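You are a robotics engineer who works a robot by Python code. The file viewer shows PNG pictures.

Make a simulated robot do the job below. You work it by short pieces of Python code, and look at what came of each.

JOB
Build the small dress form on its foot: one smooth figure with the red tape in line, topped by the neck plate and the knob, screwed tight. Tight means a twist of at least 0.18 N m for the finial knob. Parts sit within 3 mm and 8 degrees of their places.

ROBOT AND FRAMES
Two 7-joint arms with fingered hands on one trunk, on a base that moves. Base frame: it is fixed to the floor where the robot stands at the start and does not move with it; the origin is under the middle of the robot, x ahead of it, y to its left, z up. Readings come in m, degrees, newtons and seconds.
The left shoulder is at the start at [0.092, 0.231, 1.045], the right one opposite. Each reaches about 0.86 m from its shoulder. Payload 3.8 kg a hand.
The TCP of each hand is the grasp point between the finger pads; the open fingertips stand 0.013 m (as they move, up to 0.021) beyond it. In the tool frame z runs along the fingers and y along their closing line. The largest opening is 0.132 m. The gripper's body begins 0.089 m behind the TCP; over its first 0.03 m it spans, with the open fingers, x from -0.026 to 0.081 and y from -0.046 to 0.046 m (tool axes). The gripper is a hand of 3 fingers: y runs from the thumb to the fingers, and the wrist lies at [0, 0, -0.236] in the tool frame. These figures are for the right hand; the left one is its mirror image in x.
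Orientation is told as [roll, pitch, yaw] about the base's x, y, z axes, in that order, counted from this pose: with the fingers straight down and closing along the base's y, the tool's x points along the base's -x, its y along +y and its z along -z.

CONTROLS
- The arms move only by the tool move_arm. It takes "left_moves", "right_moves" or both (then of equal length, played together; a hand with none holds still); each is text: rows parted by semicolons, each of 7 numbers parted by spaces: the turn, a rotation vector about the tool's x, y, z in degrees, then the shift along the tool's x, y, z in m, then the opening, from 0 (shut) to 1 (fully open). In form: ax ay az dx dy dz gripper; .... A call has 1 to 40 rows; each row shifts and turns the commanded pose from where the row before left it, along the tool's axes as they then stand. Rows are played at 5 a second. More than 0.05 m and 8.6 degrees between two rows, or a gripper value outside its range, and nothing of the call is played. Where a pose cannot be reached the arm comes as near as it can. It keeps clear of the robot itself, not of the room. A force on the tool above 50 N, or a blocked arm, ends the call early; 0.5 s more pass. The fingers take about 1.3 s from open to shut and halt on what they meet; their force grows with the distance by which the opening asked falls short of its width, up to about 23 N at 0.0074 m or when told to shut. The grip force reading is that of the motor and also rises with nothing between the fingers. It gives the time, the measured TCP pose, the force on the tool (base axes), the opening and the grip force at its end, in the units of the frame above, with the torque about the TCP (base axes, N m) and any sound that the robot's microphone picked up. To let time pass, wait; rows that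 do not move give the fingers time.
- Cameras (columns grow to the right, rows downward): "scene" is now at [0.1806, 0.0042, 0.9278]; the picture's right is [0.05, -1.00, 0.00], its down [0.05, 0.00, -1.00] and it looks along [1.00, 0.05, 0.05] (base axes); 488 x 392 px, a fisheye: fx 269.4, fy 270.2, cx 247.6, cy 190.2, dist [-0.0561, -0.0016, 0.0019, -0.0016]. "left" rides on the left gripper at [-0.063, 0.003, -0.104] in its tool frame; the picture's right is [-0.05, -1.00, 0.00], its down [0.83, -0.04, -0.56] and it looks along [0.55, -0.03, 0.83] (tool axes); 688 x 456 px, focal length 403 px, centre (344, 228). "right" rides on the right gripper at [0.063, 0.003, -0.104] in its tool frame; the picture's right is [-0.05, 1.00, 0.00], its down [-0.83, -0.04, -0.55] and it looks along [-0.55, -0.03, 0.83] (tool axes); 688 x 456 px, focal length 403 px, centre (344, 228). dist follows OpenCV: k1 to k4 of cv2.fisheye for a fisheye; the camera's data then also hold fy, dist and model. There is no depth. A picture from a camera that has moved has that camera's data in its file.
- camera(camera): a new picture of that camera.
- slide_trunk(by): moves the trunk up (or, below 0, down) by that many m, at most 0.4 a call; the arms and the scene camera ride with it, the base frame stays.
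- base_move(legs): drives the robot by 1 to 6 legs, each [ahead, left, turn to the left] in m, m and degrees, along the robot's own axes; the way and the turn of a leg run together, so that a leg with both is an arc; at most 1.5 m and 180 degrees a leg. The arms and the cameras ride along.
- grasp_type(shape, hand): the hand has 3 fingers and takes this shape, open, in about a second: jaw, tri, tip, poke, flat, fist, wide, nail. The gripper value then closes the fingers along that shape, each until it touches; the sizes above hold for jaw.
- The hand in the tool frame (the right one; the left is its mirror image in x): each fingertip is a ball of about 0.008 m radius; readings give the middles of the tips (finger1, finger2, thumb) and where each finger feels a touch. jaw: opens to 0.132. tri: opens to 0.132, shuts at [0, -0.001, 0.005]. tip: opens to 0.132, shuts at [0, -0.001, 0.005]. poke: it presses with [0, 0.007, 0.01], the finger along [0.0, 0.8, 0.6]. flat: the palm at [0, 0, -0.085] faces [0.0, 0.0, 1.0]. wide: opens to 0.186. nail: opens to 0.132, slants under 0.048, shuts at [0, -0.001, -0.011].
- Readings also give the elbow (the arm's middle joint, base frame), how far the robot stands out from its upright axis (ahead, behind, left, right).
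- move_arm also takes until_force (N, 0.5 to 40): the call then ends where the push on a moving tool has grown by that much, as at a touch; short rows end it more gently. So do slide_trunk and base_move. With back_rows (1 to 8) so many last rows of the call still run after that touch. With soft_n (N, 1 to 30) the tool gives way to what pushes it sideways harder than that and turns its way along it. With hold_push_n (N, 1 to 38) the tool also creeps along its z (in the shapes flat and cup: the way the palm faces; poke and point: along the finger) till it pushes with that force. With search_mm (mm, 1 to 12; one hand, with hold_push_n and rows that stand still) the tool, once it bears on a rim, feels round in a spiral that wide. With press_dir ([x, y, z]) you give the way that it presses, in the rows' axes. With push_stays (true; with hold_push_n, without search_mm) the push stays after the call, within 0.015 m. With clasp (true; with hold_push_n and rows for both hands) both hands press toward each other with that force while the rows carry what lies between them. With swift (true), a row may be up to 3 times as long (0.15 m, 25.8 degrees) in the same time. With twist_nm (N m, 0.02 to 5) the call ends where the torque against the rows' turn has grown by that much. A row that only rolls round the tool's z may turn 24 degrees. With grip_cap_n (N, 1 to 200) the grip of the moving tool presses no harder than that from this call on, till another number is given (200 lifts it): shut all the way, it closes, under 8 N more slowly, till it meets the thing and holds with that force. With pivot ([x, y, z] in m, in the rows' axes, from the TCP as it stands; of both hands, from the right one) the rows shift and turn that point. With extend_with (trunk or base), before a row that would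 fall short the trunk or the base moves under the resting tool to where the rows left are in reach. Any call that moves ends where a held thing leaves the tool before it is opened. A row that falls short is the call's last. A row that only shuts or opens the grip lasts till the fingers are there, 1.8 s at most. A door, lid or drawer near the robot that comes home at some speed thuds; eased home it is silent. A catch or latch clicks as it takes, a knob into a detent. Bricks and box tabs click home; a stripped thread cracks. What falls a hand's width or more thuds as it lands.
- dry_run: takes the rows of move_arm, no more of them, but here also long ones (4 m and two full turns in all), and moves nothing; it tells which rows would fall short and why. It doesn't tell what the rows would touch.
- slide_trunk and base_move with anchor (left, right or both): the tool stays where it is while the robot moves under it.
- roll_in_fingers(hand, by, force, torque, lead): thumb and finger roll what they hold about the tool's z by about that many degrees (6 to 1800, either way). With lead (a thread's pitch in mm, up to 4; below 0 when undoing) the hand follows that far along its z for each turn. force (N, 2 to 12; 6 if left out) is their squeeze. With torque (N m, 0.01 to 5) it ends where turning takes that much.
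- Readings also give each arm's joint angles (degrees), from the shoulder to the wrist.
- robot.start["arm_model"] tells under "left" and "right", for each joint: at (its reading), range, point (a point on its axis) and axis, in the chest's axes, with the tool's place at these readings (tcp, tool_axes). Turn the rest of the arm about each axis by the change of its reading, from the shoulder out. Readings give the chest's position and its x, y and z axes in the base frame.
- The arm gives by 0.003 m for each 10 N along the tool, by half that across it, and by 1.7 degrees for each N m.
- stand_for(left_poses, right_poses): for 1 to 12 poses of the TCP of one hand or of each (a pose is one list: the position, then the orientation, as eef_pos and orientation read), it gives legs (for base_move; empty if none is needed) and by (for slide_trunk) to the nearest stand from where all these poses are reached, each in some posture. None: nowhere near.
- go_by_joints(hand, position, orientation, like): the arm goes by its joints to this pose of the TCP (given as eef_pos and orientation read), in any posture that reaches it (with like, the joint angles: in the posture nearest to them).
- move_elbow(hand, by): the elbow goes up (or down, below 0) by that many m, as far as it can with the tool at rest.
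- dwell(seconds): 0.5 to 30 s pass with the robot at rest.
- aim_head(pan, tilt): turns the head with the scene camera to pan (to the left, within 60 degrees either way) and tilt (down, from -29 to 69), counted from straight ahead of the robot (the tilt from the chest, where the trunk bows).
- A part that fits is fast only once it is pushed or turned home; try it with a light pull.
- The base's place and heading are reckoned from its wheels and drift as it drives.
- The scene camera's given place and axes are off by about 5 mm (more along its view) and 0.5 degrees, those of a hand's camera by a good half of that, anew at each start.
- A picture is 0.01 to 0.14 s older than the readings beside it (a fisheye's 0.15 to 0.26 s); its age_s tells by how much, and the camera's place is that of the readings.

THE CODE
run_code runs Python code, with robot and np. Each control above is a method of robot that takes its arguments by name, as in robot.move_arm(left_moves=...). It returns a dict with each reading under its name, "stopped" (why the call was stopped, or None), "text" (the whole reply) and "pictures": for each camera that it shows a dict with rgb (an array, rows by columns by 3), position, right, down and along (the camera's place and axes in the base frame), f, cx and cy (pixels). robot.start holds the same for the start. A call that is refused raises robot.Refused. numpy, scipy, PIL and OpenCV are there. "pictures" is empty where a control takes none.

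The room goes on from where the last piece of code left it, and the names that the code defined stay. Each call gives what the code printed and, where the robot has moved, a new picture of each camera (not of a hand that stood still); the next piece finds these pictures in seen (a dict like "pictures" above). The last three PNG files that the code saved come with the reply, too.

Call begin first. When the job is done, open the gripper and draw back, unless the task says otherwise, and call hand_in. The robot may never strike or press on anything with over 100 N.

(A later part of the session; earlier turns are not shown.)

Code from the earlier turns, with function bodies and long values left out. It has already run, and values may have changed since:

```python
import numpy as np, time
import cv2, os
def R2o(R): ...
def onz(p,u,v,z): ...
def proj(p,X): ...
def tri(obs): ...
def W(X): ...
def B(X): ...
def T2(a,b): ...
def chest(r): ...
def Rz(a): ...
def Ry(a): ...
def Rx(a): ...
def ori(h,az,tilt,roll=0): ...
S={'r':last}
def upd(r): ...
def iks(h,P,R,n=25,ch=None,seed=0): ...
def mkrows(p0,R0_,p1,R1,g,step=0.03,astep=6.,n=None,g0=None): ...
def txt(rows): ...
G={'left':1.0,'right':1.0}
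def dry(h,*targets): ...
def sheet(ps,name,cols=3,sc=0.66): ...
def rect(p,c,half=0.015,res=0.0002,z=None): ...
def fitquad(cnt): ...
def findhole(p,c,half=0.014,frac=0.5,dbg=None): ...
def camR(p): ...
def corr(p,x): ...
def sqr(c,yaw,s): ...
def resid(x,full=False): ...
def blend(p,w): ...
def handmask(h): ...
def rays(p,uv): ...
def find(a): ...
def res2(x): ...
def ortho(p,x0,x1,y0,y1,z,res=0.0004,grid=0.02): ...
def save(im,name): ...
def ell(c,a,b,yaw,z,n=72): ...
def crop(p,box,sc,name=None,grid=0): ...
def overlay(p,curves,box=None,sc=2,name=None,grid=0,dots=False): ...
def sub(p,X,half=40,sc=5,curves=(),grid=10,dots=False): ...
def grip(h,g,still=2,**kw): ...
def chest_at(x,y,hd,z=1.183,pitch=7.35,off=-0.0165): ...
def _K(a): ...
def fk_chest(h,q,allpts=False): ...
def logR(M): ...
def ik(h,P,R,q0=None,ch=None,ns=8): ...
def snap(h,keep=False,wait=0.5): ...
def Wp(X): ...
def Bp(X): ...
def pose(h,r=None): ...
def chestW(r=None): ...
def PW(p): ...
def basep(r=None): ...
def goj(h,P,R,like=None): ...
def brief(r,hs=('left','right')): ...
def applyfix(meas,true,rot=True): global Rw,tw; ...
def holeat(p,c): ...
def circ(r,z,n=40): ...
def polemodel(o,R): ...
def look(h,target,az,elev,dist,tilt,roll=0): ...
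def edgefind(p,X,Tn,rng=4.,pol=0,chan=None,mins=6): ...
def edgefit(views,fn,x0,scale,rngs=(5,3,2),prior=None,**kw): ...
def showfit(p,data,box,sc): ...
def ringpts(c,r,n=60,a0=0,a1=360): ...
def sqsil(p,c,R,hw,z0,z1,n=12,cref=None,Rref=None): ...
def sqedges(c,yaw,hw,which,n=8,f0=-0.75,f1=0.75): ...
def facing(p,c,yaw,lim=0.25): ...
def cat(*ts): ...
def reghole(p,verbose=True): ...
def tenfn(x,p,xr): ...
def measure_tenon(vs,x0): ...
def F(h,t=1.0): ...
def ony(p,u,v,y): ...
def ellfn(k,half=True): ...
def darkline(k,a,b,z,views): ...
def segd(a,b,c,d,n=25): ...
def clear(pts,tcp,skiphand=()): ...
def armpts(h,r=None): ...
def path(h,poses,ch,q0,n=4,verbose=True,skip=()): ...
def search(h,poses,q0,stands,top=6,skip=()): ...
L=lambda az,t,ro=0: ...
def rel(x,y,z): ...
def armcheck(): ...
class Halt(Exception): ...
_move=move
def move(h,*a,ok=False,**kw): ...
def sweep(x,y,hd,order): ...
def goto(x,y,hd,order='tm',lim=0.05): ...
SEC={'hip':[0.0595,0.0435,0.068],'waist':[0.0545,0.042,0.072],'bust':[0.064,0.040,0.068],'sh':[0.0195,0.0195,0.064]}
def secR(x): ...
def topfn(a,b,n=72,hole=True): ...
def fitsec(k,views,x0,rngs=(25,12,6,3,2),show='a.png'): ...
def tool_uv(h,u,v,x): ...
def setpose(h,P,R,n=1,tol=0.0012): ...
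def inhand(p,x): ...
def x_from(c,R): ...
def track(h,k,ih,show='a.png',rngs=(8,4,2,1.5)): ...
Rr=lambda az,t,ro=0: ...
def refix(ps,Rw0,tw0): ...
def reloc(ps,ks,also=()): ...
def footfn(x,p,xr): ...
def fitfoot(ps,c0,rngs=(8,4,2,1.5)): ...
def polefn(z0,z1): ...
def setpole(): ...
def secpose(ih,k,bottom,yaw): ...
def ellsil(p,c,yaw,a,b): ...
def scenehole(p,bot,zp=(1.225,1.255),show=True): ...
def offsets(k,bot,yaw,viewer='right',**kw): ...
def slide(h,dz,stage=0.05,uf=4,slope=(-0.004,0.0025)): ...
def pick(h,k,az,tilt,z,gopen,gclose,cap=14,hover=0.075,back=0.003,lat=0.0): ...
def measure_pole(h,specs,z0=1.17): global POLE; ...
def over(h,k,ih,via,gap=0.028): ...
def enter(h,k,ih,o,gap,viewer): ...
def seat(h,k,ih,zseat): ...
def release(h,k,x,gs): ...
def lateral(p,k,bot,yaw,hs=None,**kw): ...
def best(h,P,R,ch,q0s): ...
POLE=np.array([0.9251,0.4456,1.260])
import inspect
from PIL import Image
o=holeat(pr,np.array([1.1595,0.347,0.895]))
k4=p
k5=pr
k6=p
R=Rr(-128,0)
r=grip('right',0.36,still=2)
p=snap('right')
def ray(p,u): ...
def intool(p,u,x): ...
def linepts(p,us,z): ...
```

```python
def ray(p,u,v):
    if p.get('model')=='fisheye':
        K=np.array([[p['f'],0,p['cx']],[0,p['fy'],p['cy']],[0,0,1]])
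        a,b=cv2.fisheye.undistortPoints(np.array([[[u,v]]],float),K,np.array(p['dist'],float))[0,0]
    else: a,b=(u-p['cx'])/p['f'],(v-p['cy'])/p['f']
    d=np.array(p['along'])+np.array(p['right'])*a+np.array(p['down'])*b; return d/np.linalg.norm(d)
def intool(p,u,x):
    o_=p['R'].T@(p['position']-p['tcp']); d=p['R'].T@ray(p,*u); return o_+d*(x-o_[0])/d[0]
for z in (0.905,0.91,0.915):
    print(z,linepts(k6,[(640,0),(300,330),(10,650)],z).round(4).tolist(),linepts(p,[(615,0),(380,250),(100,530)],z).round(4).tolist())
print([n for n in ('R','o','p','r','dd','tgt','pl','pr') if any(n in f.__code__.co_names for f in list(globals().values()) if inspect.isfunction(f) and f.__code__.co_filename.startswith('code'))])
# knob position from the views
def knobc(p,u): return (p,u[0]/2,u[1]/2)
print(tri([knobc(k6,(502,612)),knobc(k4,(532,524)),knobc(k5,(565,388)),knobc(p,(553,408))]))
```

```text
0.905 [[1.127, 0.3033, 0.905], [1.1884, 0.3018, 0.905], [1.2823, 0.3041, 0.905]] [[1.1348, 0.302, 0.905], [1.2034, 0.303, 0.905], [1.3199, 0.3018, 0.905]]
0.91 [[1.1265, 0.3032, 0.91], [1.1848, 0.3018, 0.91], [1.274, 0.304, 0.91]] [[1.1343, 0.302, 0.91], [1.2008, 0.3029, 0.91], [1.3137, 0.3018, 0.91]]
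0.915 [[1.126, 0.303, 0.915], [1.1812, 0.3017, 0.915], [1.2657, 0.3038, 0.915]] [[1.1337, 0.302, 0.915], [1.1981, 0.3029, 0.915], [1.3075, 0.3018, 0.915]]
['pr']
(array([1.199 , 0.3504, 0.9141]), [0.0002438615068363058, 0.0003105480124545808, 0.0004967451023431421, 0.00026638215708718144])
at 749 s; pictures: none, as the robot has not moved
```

```python
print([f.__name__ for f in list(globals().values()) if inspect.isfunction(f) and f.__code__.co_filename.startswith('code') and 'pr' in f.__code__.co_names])
R=Rr(-127,0); pc=np.array([1.1585,0.3467])
r=move('right',np.r_[pc+R[:2,1]*0.002,0.925],R,step=0.008,until_force=2.0)
p=snap('right'); o=holeat(p,np.r_[pc,0.895]); print(p['tcp'],o)
dd=np.r_[o[0][:2]+R[:2,1]*0.002-p['tcp'][:2],0]; print(dd)
r=move('right',d=dd+[0,0,-0.024],step=0.003,until_force=1.8)
p=snap('right'); o=holeat(p,np.r_[pc,0.895]); print(p['tcp'],o)
Image.fromarray(p['rgb']).resize((1376,912)).save('r.png')
```

```text
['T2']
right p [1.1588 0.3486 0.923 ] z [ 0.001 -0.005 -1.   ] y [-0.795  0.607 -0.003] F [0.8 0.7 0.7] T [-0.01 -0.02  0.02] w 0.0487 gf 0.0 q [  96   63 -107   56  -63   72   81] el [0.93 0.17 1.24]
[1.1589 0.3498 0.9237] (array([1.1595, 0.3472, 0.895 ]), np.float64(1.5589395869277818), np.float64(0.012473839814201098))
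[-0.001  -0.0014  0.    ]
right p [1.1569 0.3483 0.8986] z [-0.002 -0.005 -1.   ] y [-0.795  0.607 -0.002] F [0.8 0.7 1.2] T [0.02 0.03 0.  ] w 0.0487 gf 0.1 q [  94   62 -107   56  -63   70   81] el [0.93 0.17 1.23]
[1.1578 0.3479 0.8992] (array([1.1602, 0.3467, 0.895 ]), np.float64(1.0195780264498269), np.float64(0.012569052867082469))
at 755 s; pictures: scene, right, r.png
```

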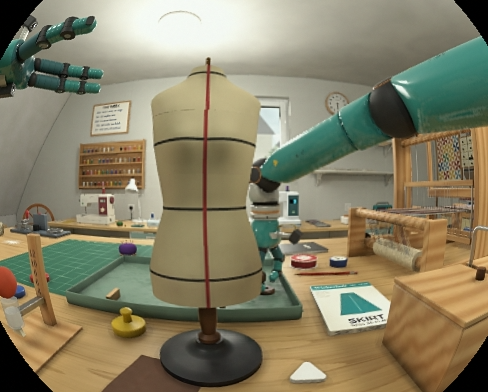

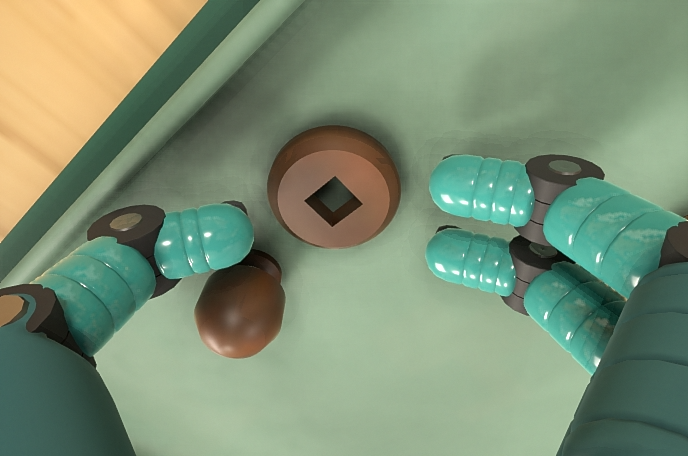

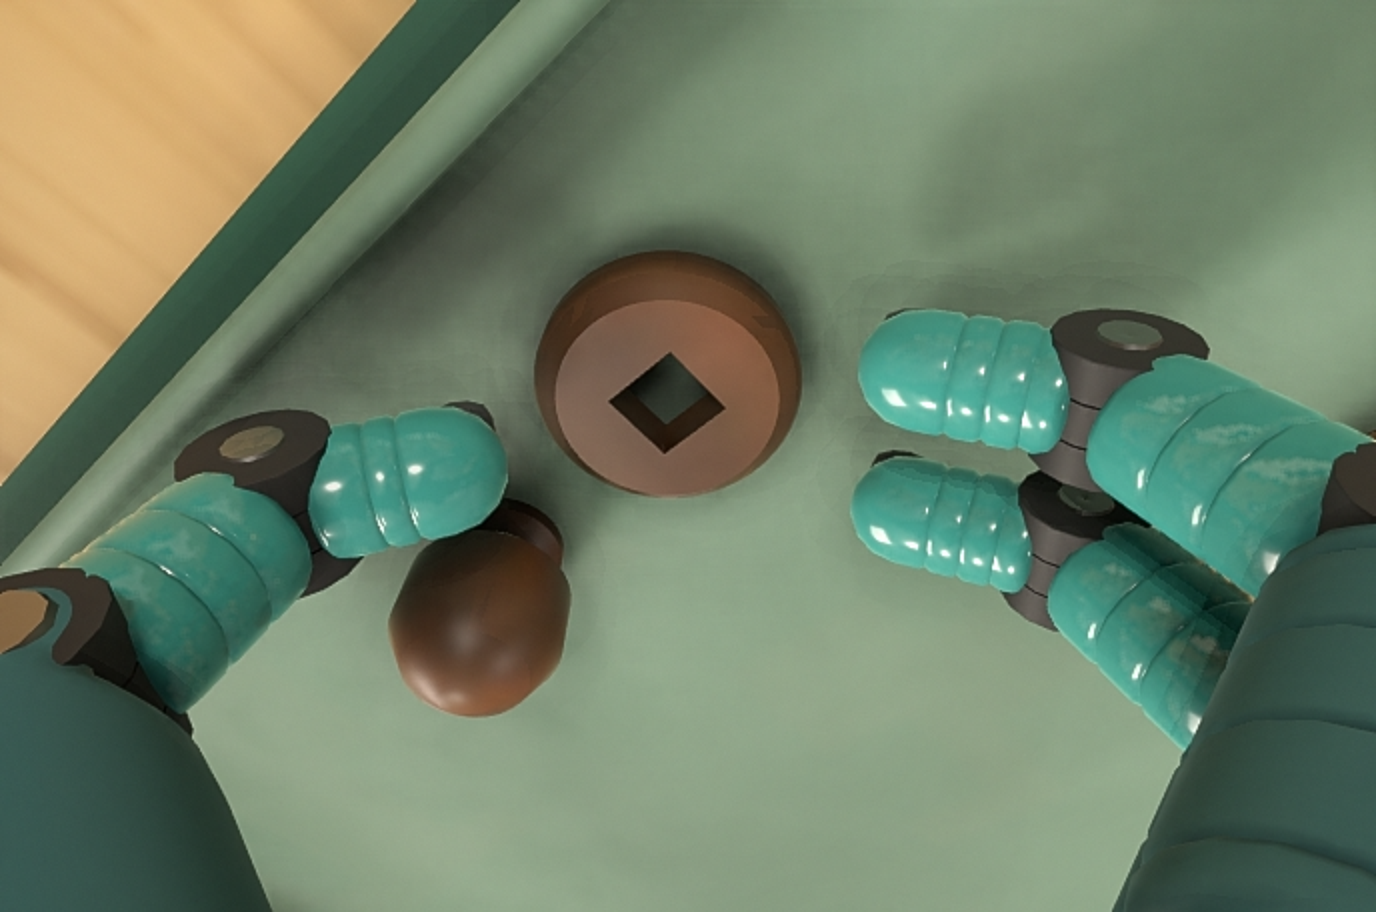

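```python
k7=p
r=move('right',d=np.r_[-R[:2,1]*0.0005,-0.016],step=0.001,until_force=2.0); print(r['stopped'],r.get('right_touch'))
print(F('right',0.6),S['r'].get('right_touch'))
p=snap('right'); o=holeat(p,np.r_[pc,0.895]); print(p['tcp'],o)
Image.fromarray(p['rgb']).resize((1376,912)).save('r.png')
```

```text
right p [1.1587 0.3485 0.8842] z [-0.001 -0.004 -1.   ] y [-0.795  0.607 -0.002] F [-0.5 -0.4  1. ] T [ 0.06  0.07 -0.01] w 0.048 gf 0.1 q [  92   62 -107   55  -63   68   81] el [0.93 0.18 1.22]
  stopped: None ['right_touch: [-, [-0.0121, 0.0272, -0.002], -]']
None [None, [-0.0121, 0.0272, -0.002], None]
[0.3592 0.417  1.43  ] [None, [-0.0124, 0.0291, -0.0023], None]
[1.1575 0.3494 0.8835] (array([1.1592, 0.3473, 0.895 ]), np.float64(1.3251475392484102), np.float64(0.01240053415065297))
at 760 s; pictures: scene, right, left, r.png
```

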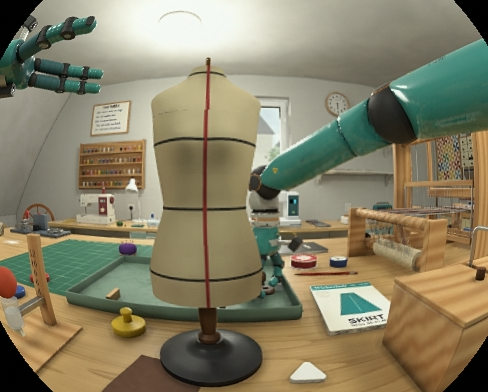

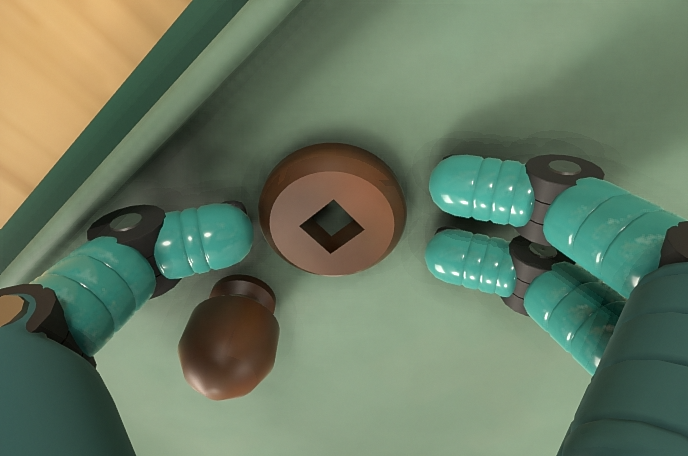

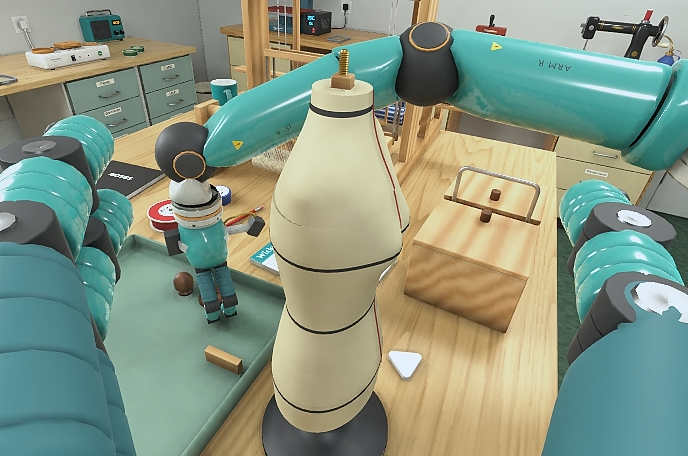

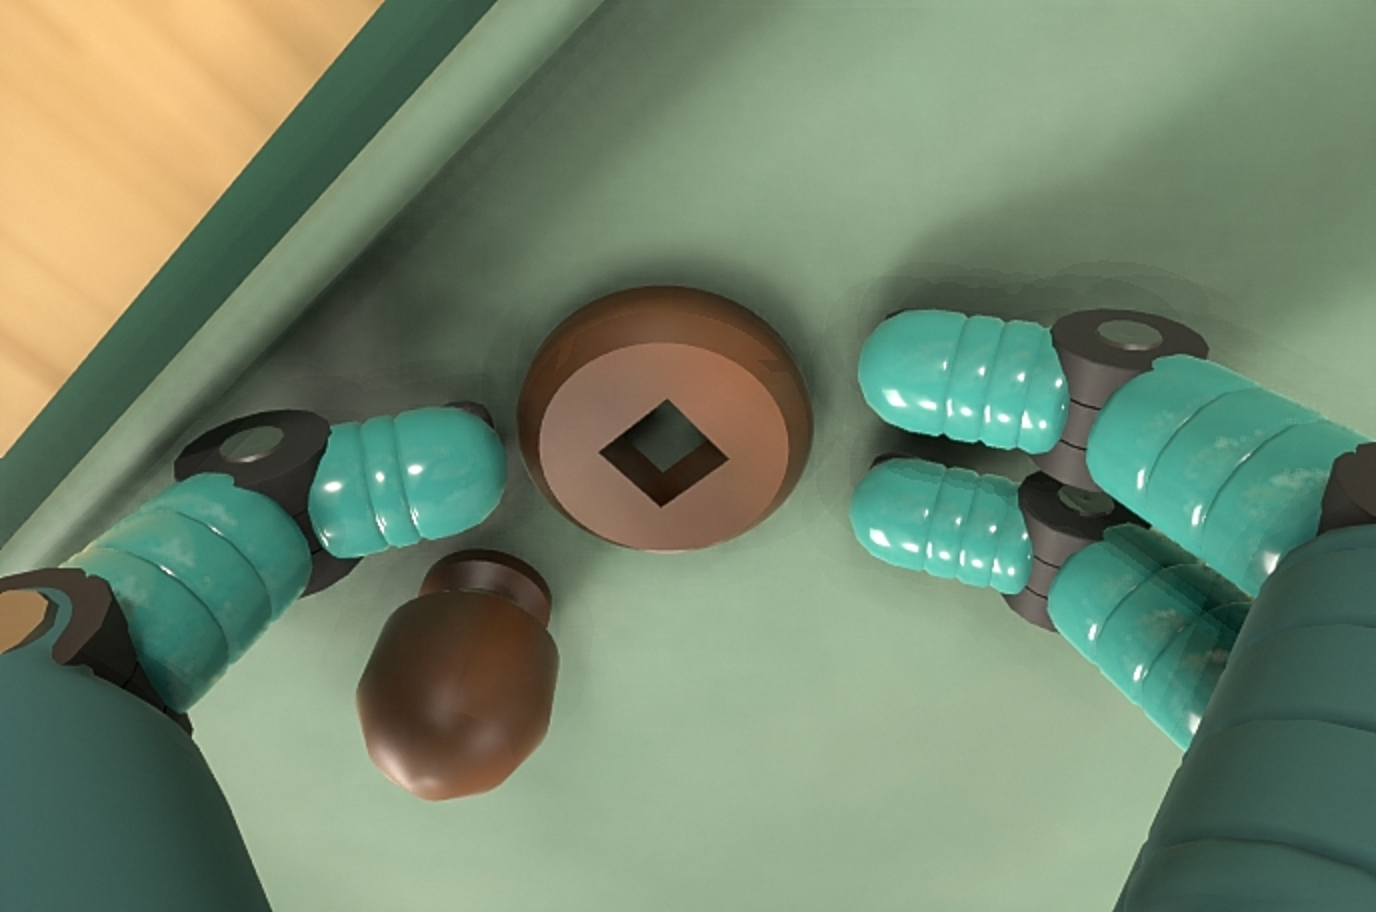

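```python
k8=p
r=upd(robot.move_arm(right_moves=txt([[0]*6+[0.36]]*4),hold_push_n=3)); brief(r,['right'])
r=grip('right',0.0,still=4,grip_cap_n=5,hold_push_n=3); brief(r,['right']); print(r['right_fingertips'], r.get('right_touch'))
p=snap('right'); o=holeat(p,np.r_[pc,0.895]); print(p['tcp'],o)
Image.fromarray(p['rgb']).resize((1376,912)).save('r.png')
```

```text
right p [1.1574 0.3487 0.8834] z [-0.002 -0.003 -1.   ] y [-0.794  0.608  0.   ] F [ 0.7 -0.1  2.9] T [ 0.02  0.08 -0.01] w 0.0485 gf 0.0 q [  92   62 -107   55  -63   68   81] el [0.93 0.18 1.22]
  stopped: None ['left_mean force: [0.07, -0.12, 0.06]', 'right_mean force: [0.12, 0.19, 2.63]', 'right_touch: [[0.0116, 0.0264, -0.0028], [-0.0117, 0.0281, -0.0024], -]']
right p [1.1573 0.3484 0.8834] z [-0.002 -0.003 -1.   ] y [-0.794  0.608  0.   ] F [-0.6  1.1  2.5] T [ 0.   -0.01  0.01] w 0.0344 gf 5.2 q [  92   62 -107   55  -63   68   81] el [0.93 0.18 1.22]
  stopped: None ['left_mean force: [0.35, -0.09, 0.2]', 'right_mean force: [-0.24, 0.56, 2.17]', 'right_touch: [[0.0076, 0.0203, -0.0065], [-0.009, 0.0197, -0.0051], [0.0012, -0.0206, -0.0065]]']
[[0.012, 0.0248, -0.0106], [-0.0127, 0.0253, -0.0113], [0.0003, -0.0272, -0.0132]] [[0.0076, 0.0203, -0.0065], [-0.009, 0.0197, -0.0051], [0.0012, -0.0206, -0.0065]]
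[1.1573 0.3485 0.8836] (array([1.1571, 0.3485, 0.895 ]), np.float64(0.6827194206850636), np.float64(0.012468340695015043))
at 763 s; pictures: scene, right, left, r.png
```

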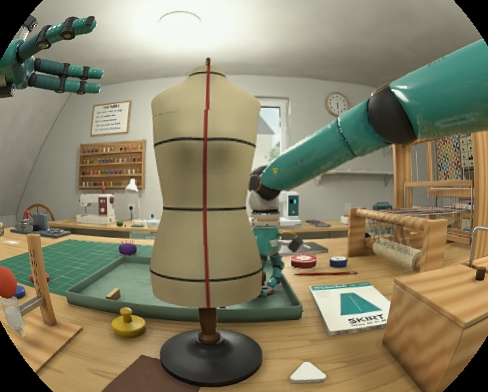

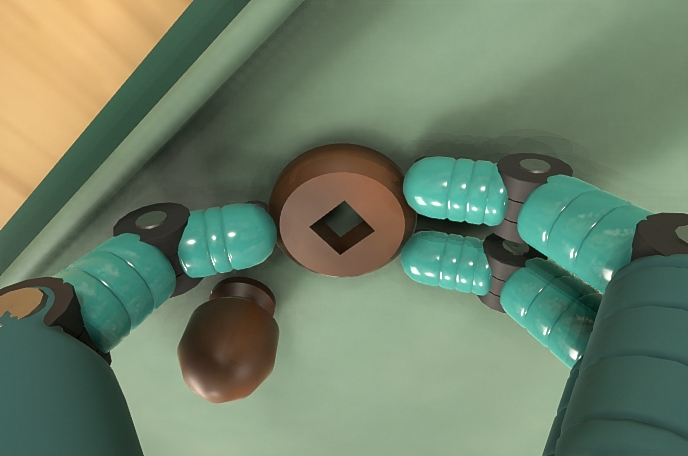

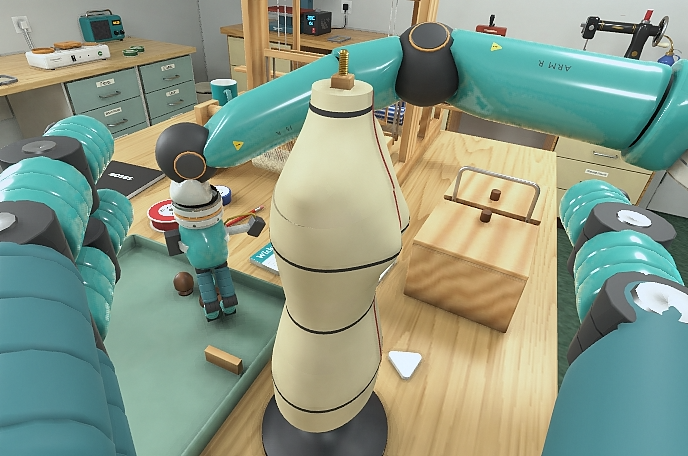

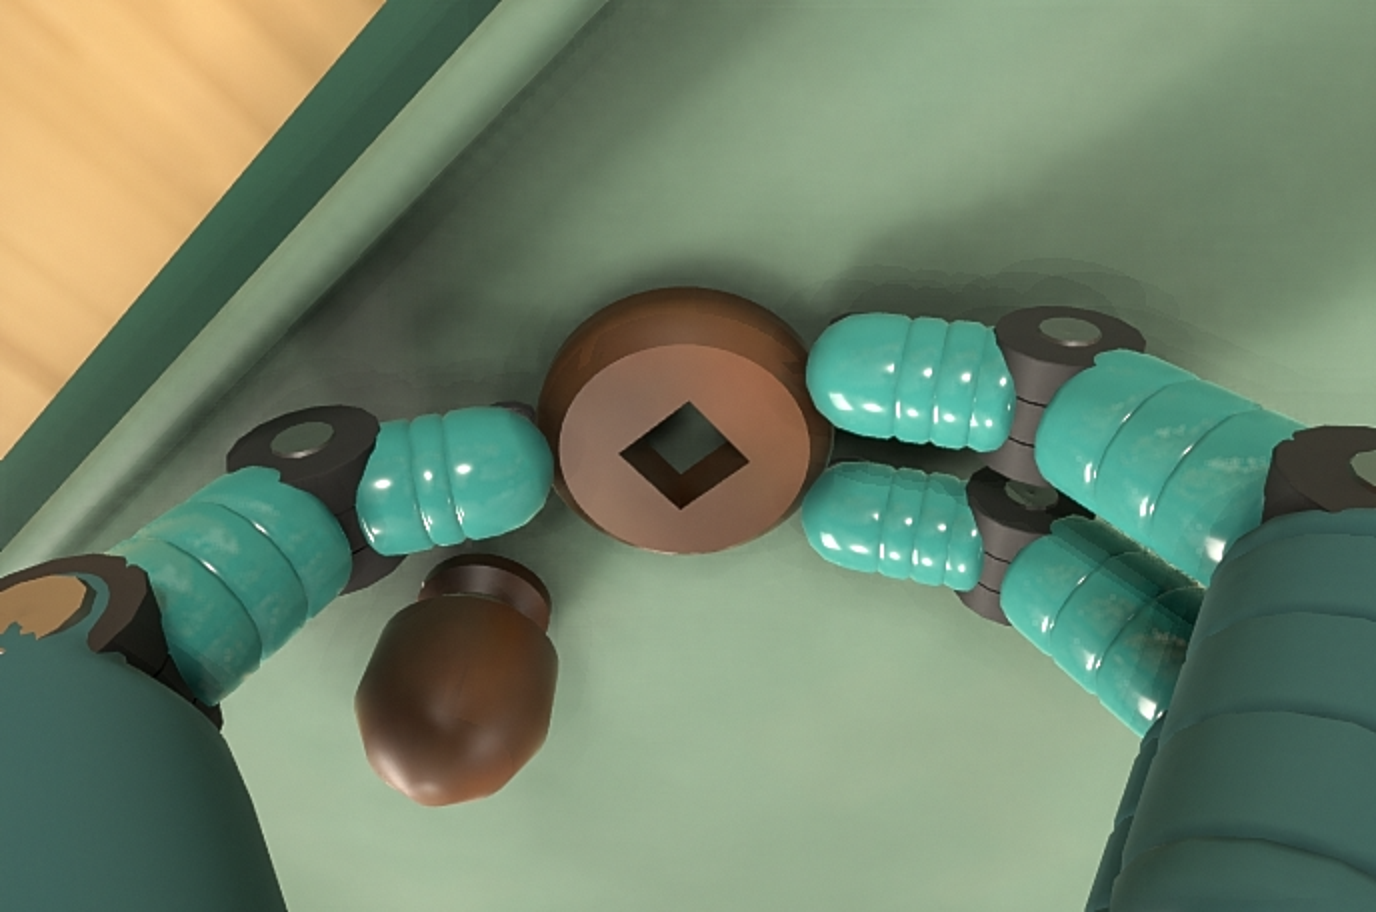

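```python
SEC['plate']=[0.017,0.017,0.009]
x,q,d=edgefit([p],lambda x,p_,xr: topfn(x[3],x[3])(np.r_[x[0],x[1],0.895,0,0,x[2]],p_,None),[*o[0][:2],o[1],0.017],[1e-3,1e-3,1,1e-3],rngs=(4,3,2)); print(x,q)
SEC['plate']=[x[3],x[3],0.009]
ih0=inhand(p,np.r_[x[:2],0.895,0,0,x[2]]); print(ih0[0]); g0=p
r=move('right',d=[0,0,0.008],step=0.002,still=3); print(r['right_fingertips'], r.get('right_touch'))
ih1,x1,p=track('right','plate',ih0)
save(np.hstack([crop(g0,(240,120,450,300),3),crop(p,(240,120,450,300),3)]),'r.png')
```

```text
[1.1571 0.3485 2.0412 0.0171] (0.13, 93)
[ 0.0001  0.0002 -0.0114]
right p [1.1575 0.3488 0.8906] z [-0.002 -0.003 -1.   ] y [-0.794  0.608  0.   ] F [0.1 0.4 0. ] T [-0.01 -0.03  0.  ] w 0.0336 gf 5.1 q [  93   62 -106   55  -63   69   81] el [0.93 0.18 1.22]
  stopped: None ['left_mean force: [0.14, 0.24, 0.05]', 'right_mean force: [0.09, 0.02, -0.07]', 'right_touch: [[0.0073, 0.0189, -0.004], [-0.0065, 0.0193, -0.0041], [0.0026, -0.0211, -0.0043]]']
[[0.0128, 0.0237, -0.0116], [-0.0118, 0.0237, -0.0107], [0.0, -0.0273, -0.012]] [[0.0073, 0.0189, -0.004], [-0.0065, 0.0193, -0.0041], [0.0026, -0.0211, -0.0043]]
plate top [1.1578 0.3483 0.9   ] axis [ 0.014 -0.035  0.999] yaw -0.9 bottom [1.1577 0.3486 0.891 ] (0.15, 93)
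  in hand mm [ 0.2 -0.8 -9.9] moved mm [ 0.1 -1.   1.5] turned deg [-1.89 -1.02  2.84]
at 765 s; pictures: scene, right, a.png, r.png
```

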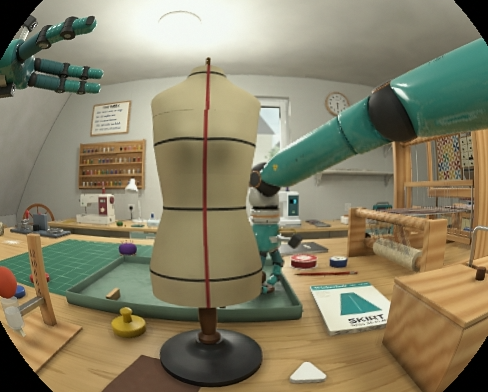

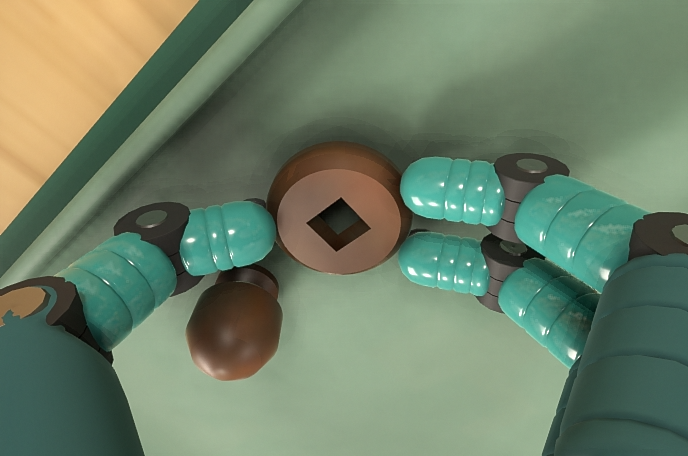

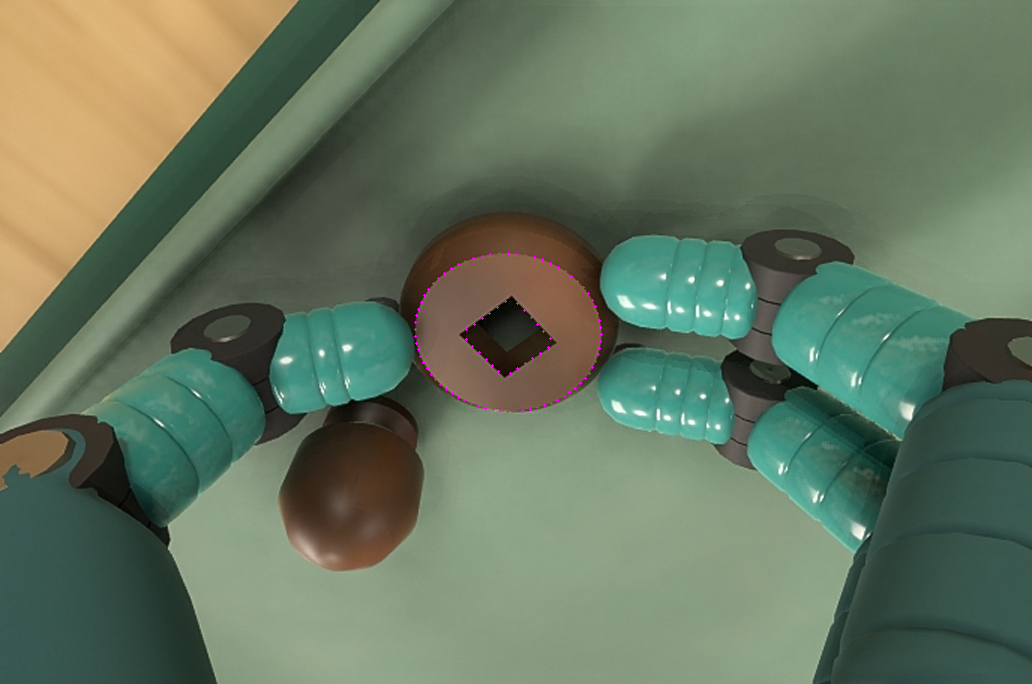

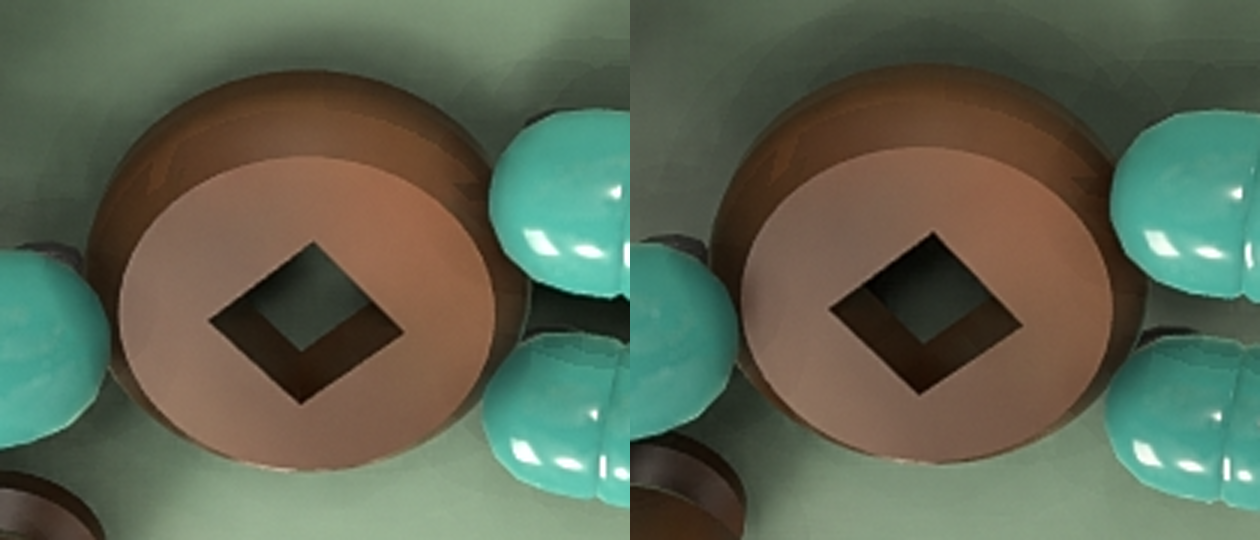

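```python
upd(robot.dwell(seconds=5)); ih2,x2,p=track('right','plate',ih1); print(S['r']['right_grip_width'],S['r'].get('right_touch'))
r=move('right',d=[0,0,0.01],step=0.005,quiet=True); r=move('right',d=[0,0,-0.008],step=0.008,quiet=True)
upd(robot.dwell(seconds=3)); ih3,x3,p=track('right','plate',ih2); print(S['r']['right_grip_width'],S['r'].get('right_touch'))
Rs=Rr(-127,0)
print(np.degrees(logR(ih3[1]@ih0[1].T)))
```

```text
plate top [1.1573 0.3487 0.8998] axis [-0.018 -0.043  0.999] yaw -0.1 bottom [1.1575 0.349  0.8908] (0.19, 93)
  in hand mm [ 0.2 -0.2 -9.9] moved mm [0.  0.6 0.1] turned deg [ 1.2  -1.48 -0.72]
0.0329 [[0.0071, 0.0188, -0.0031], [-0.0064, 0.0196, -0.0032], [0.0021, -0.0214, -0.0041]]
plate top [1.1578 0.3488 0.9008] axis [-0.017 -0.045  0.999] yaw -0.1 bottom [1.158  0.3492 0.8918] (0.18, 94)
  in hand mm [ 0.2 -0.2 -9.9] moved mm [-0. -0. -0.] turned deg [-0.1  -0.11 -0.03]
0.0329 [[0.007, 0.0196, -0.0033], [-0.0073, 0.0206, -0.0041], [0.0024, -0.0212, -0.0038]]
[-0.8374 -2.6221  2.0631]
at 776 s; pictures: scene, left, a.png
```

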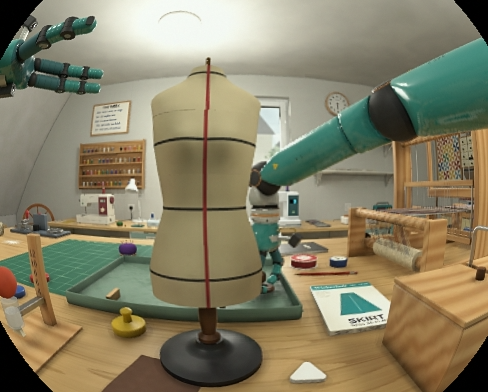

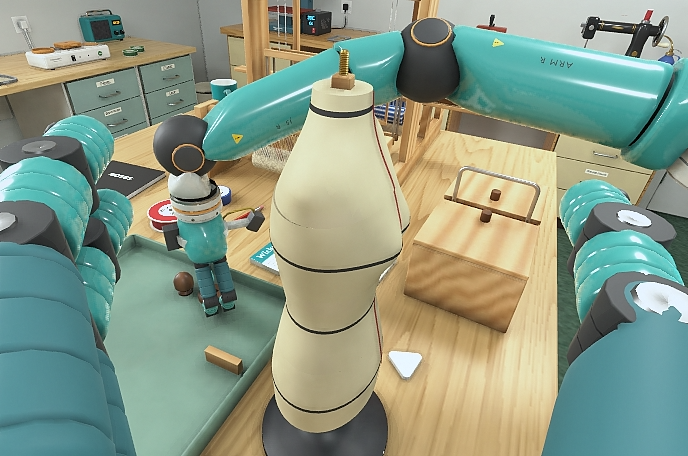

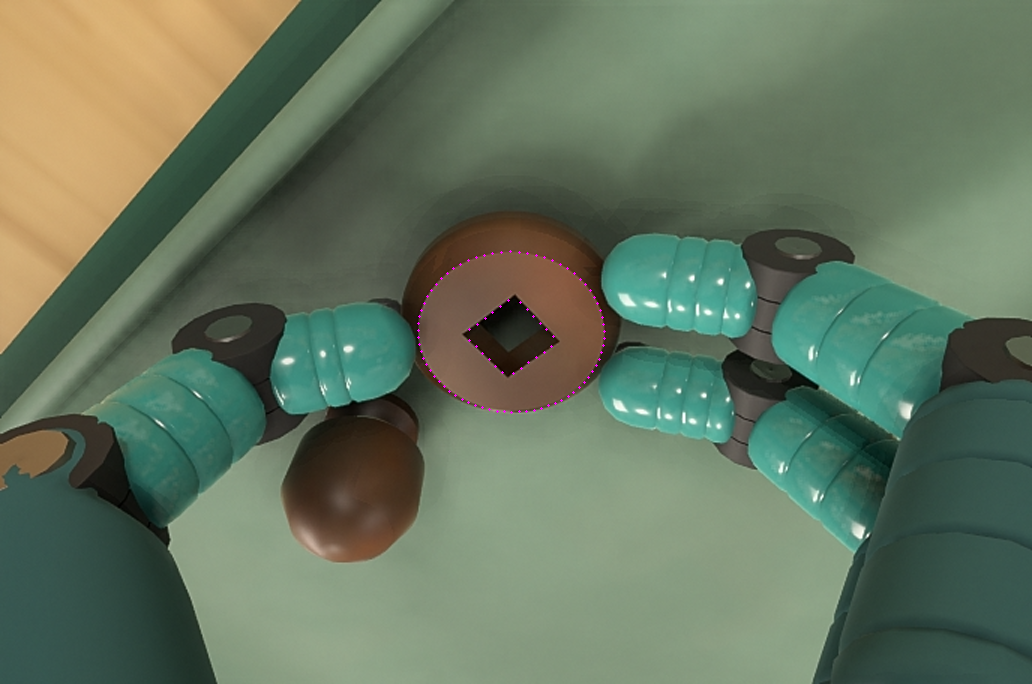

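```python
q0=S['r']['right_joint angles']; P0,R0c=pose('right')
for azf in (60,-30):
    poses=[(P0,R0c),(P0+[0,0,0.06],R0c),([1.15,0.335,1.04],Rr(-127+(azf+127)*0.3,0)),([1.13,0.32,1.13],Rr(-127+(azf+127)*0.65,0)),([1.08,0.32,1.22],Rr(azf,0)),([1.02,0.33,1.285],Rr(azf,0)),([0.97,0.38,1.29],Rr(azf,0)),([0.925,0.447,1.285],Rr(azf,0)),([0.925,0.447,1.253],Rr(azf,0))]
    print(azf); path('right',poses,chestW(),q0,skip=('pole','form'))
    dry('right',*poses[1:])
```

```text
60
    [  92.   62. -104.   54.  -65.   70.   81.] err 0.0000 marg 43 [0.93 0.17 1.22] ('form', np.float64(0.099))
    [ 95.  65. -99.  56. -69.  78.  82.] err 0.0000 marg 37 [0.93 0.16 1.24] ('form', np.float64(0.1))
    [102.  70. -95.  59. -70.  88.  27.] err 0.0000 marg 27 [0.92 0.14 1.28] ('form', np.float64(0.107))
    [114.  74. -98.  61. -68.  97. -39.] err 0.0000 marg 18 [0.91 0.13 1.32] ('form', np.float64(0.134))
    [ 129.   75. -105.   65.  -63.  104.  -99.] err 0.0000 marg 11 [0.88 0.12 1.37] ('handle', np.float64(0.155))
    [ 143.   75. -112.   70.  -56.  109.  -93.] err 0.0000 marg 6 [0.85 0.11 1.41] ('handle', np.float64(0.17))
    [ 145.   71. -110.   76.  -52.  107.  -82.] err 0.0000 marg 7 [0.84 0.13 1.42] ('handle', np.float64(0.178))
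    [ 144.   62. -107.   76.  -48.  103.  -73.] err 0.0000 marg 9 [0.84 0.17 1.43] ('pole', np.float64(0.17))
    [ 141.   65. -105.   82.  -50.  100.  -71.] err 0.0000 marg 13 [0.85 0.17 1.42] ('pole', np.float64(0.143))
every row is in reach
right fingertips at the last pose, as now bent (base frame): [[1.037, 0.041, 1.265], [1.018, 0.027, 1.265], [0.998, 0.075, 1.266]]
-30
    [  92.   62. -104.   54.  -65.   70.   81.] err 0.0000 marg 43 [0.93 0.17 1.22] ('form', np.float64(0.099))
    [ 95.  65. -99.  56. -69.  78.  82.] err 0.0000 marg 37 [0.93 0.16 1.24] ('form', np.float64(0.1))
    [103.  70. -96.  59. -69.  87.  53.] err 0.0000 marg 28 [0.92 0.14 1.28] ('form', np.float64(0.107))
    [ 115.   74. -100.   61.  -67.   96.   20.] err 0.0000 marg 19 [0.9  0.13 1.32] ('form', np.float64(0.134))
    [ 130.   75. -107.   65.  -62.  104.  -10.] err 0.0000 marg 11 [0.88 0.12 1.37] ('handle', np.float64(0.156))
    [ 144.   75. -113.   70.  -56.  109.   -3.] err 0.0000 marg 6 [0.85 0.11 1.41] ('handle', np.float64(0.171))
    [ 145.   71. -111.   76.  -51.  107.    8.] err 0.0000 marg 7 [0.84 0.13 1.42] ('handle', np.float64(0.178))
    [ 144.   62. -107.   76.  -48.  103.   17.] err 0.0000 marg 9 [0.84 0.17 1.43] ('pole', np.float64(0.17))
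    [ 141.   65. -105.   82.  -50.  100.   19.] err 0.0000 marg 13 [0.85 0.17 1.42] ('pole', np.float64(0.143))
every row is in reach
right fingertips at the last pose, as now bent (base frame): [[1.001, 0.03, 1.265], [0.987, 0.049, 1.265], [1.035, 0.069, 1.266]]
at 776 s; pictures: scene
```

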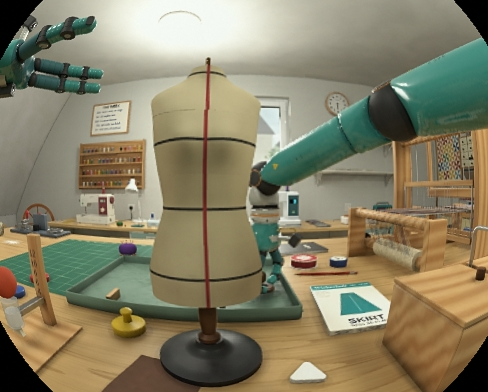

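```python
azf=-30
r=move('right',d=[0,0,0.05],step=0.008,quiet=True); k9=snap('right')
r=move('right',[1.15,0.345,0.99],Rr(-80,0),step=0.012,astep=5,quiet=True); k10=snap('right')
r=move('right',[1.15,0.34,1.04],Rr(azf,0),step=0.012,astep=5)
ih4,x4,p=track('right','plate',ih3); print(S['r']['right_grip_width'],S['r'].get('right_touch'))
```

```text
right p [1.1484 0.3389 1.0398] z [-0.001 -0.002 -1.   ] y [-0.493 -0.87   0.002] F [ 0.  -0.5  0.1] T [-0.03 -0.01  0.  ] w 0.0329 gf 4.9 q [104  70 -97  59 -69  87 -14] el [0.92 0.14 1.29]
  stopped: None ['right_touch: [[0.0073, 0.0191, -0.0043], [-0.0071, 0.0195, -0.0035], [0.0016, -0.0209, -0.0039]]']
plate top [1.1485 0.3406 1.0501] axis [ 0.026 -0.008  1.   ] yaw 97.6 bottom [1.1483 0.3407 1.0411] (0.2, 83)
  in hand mm [-0.  -0.6 -9.8] moved mm [-0.3 -0.3  0.1] turned deg [0.65 1.25 0.11]
0.0329 [[0.0069, 0.0187, -0.0039], [-0.0068, 0.0189, -0.0041], [0.0029, -0.0207, -0.0045]]
at 784 s; pictures: scene, right, a.png
```

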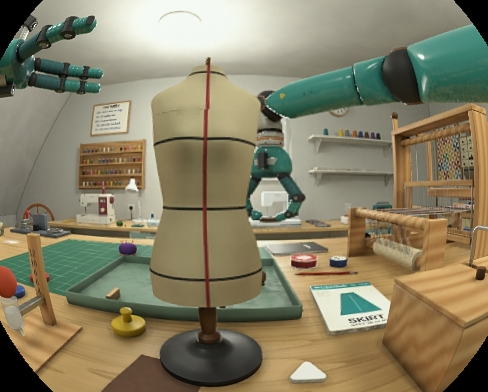

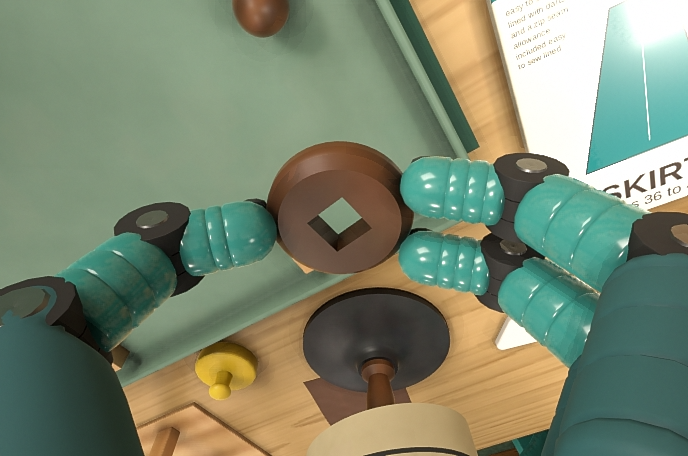

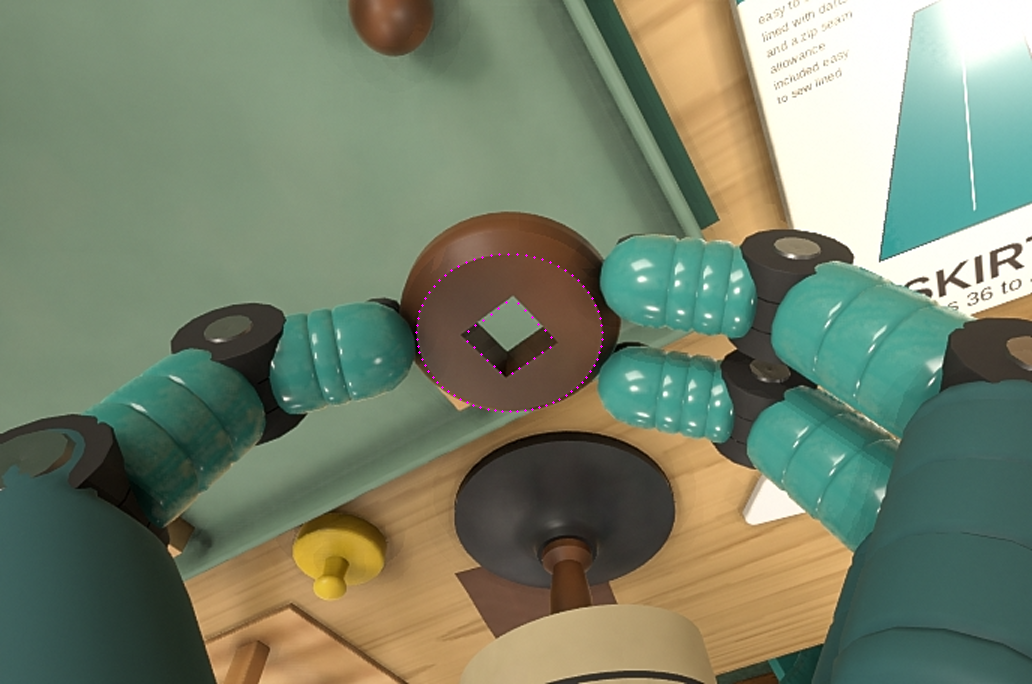

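```python
R=Rr(-30.5,0)
for P in ([1.13,0.335,1.13],[1.08,0.34,1.22],[1.02,0.36,1.283],[0.96,0.42,1.287]):
    r=move('right',P,R,step=0.012,quiet=True)
brief(r,['right'])
ih5,x5,p=track('right','plate',ih4); pl=snap('left')
u,v=proj(pl,POLE)[0]; save(crop(pl,(u-130,max(v-90,0),u+130,v+70),4),'l.png')
```

```text
right p [0.9619 0.4185 1.2861] z [-0.003 -0.002 -1.   ] y [-0.51  -0.86   0.003] F [-0.2 -0.2  0.6] T [ 0.02 -0.    0.03] w 0.0328 gf 5.5 q [135  66 -96  73 -56 110  14] el [0.86 0.16 1.41]
  stopped: None ['right_touch: [[0.0072, 0.0186, -0.0038], [-0.0067, 0.0191, -0.0043], [0.0018, -0.0209, -0.0037]]']
plate top [0.962  0.4199 1.296 ] axis [ 0.027 -0.002  1.   ] yaw 96.5 bottom [0.9618 0.4199 1.287 ] (0.18, 85)
  in hand mm [-0.1 -0.6 -9.6] moved mm [-0.1 -0.   0.1] turned deg [-0.35  0.3   0.03]
at 793 s; pictures: scene, right, left, a.png, l.png
```

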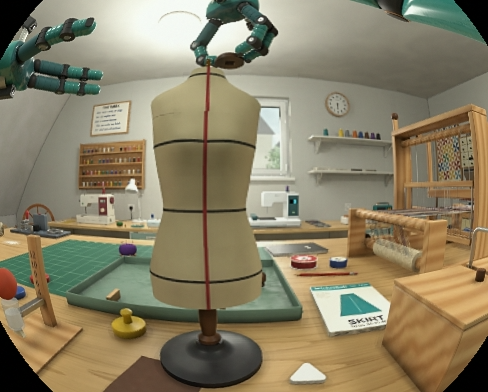

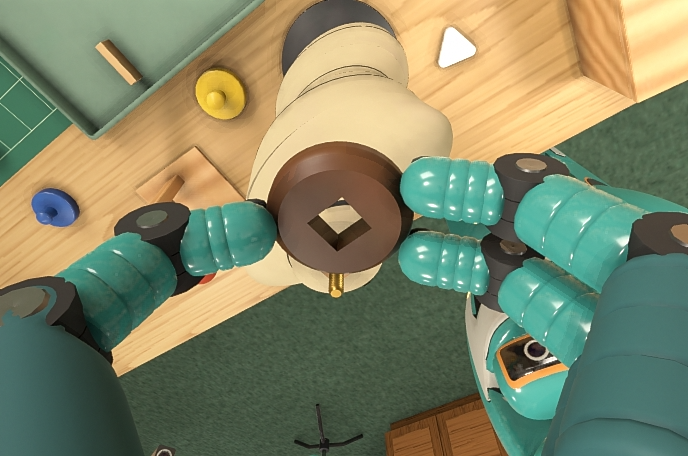

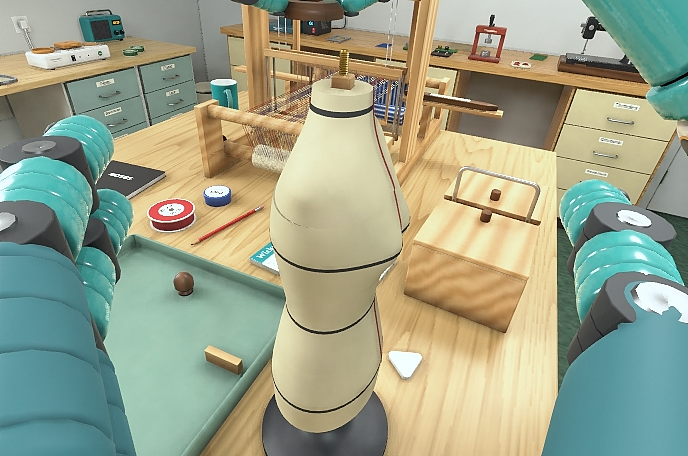

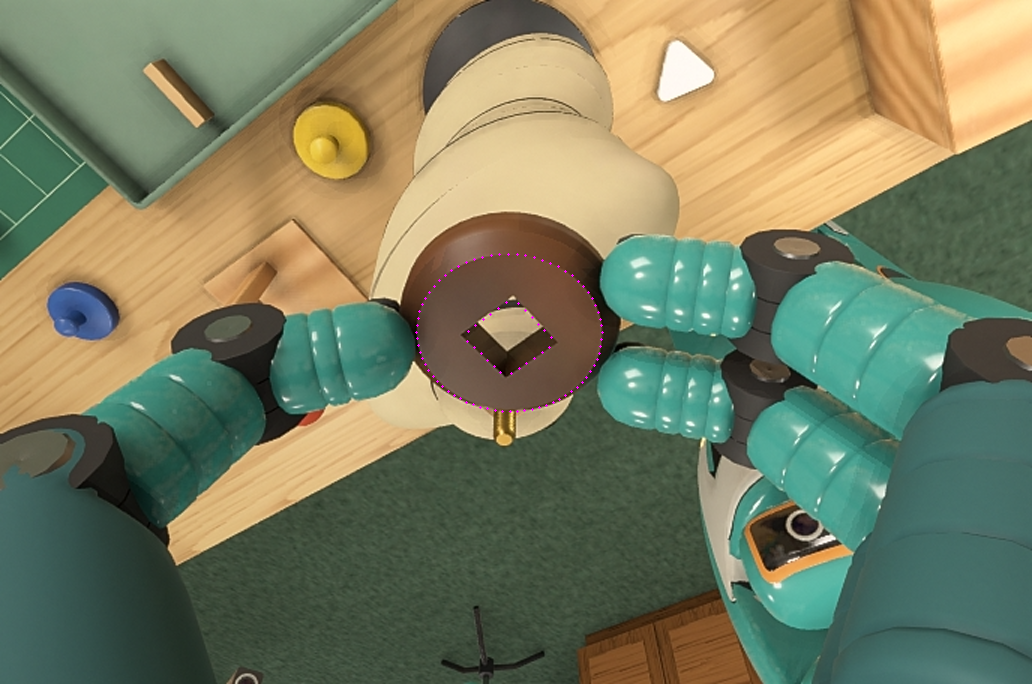

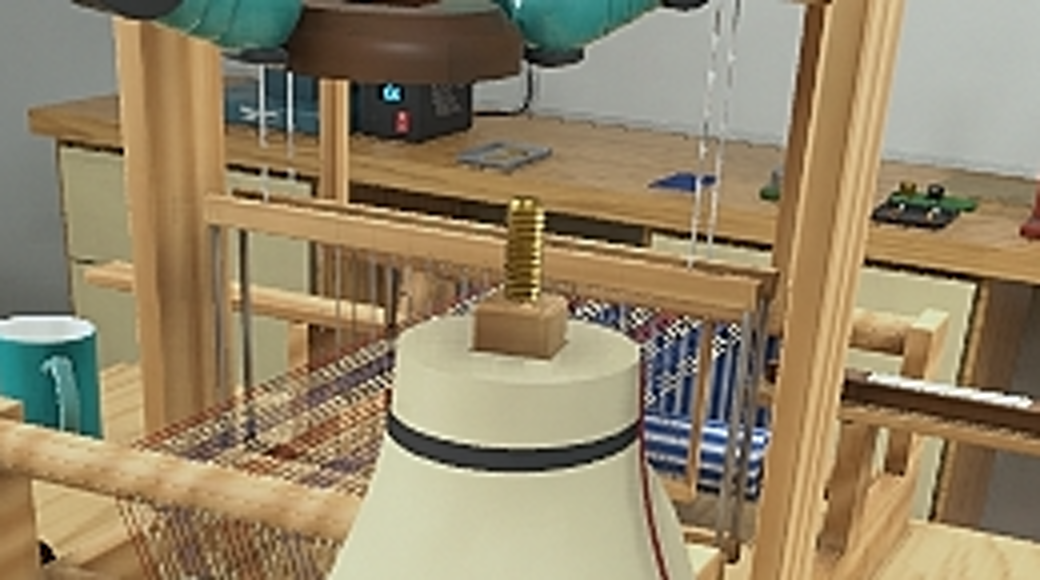

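```python
st=onz(p,336.3,292.5,1.276); print(st); t1=p
tg=np.r_[(st[:2]+[0.9245,0.4472])/2,1.284]
r=move('right',d=tg-(x5[:3]-[0,0,0.009]),step=0.006,until_force=2)
ih6,x6,p=track('right','plate',ih5,show=None); pl=snap('left'); t2=p
sq=lambda c,z,yaw,hw: np.array([np.r_[c[:2],z]+Rz(yaw+90*k)@np.array([hw,hw,0]) for k in range(5)])
overlay(p,[ringpts(np.r_[tg[:2],1.254],0.019,61,0,366)[0],sq(tg,1.26,7,0.0057),ringpts(np.r_[tg[:2],1.276],0.003,21,0,378)[0]],box=(240,90,450,300),sc=5,name='a.png')
u,v=proj(pl,POLE)[0]; save(crop(pl,(u-100,max(v-90,0),u+100,v+50),5),'l.png')
```

```text
[0.9264 0.4454 1.276 ]
right p [0.9248 0.4438 1.2848] z [-0.003 -0.002 -1.   ] y [-0.508 -0.861  0.003] F [ 0.3 -0.1 -0.5] T [0.   0.02 0.  ] w 0.0328 gf 5.5 q [136  64 -94  77 -54 108  21] el [0.86 0.17 1.41]
  stopped: None ['right_touch: [[0.007, 0.019, -0.0041], [-0.0063, 0.0187, -0.004], [0.0018, -0.021, -0.0046]]']
plate top [0.9253 0.4448 1.2947] axis [0.011 0.014 1.   ] yaw 99.3 bottom [0.9252 0.4447 1.2857] (0.09, 87)
  in hand mm [ 0.1 -0.6 -9.7] moved mm [ 0.2  0.  -0. ] turned deg [-0.32  1.33 -2.79]
at 797 s; pictures: scene, right, a.png, l.png
```

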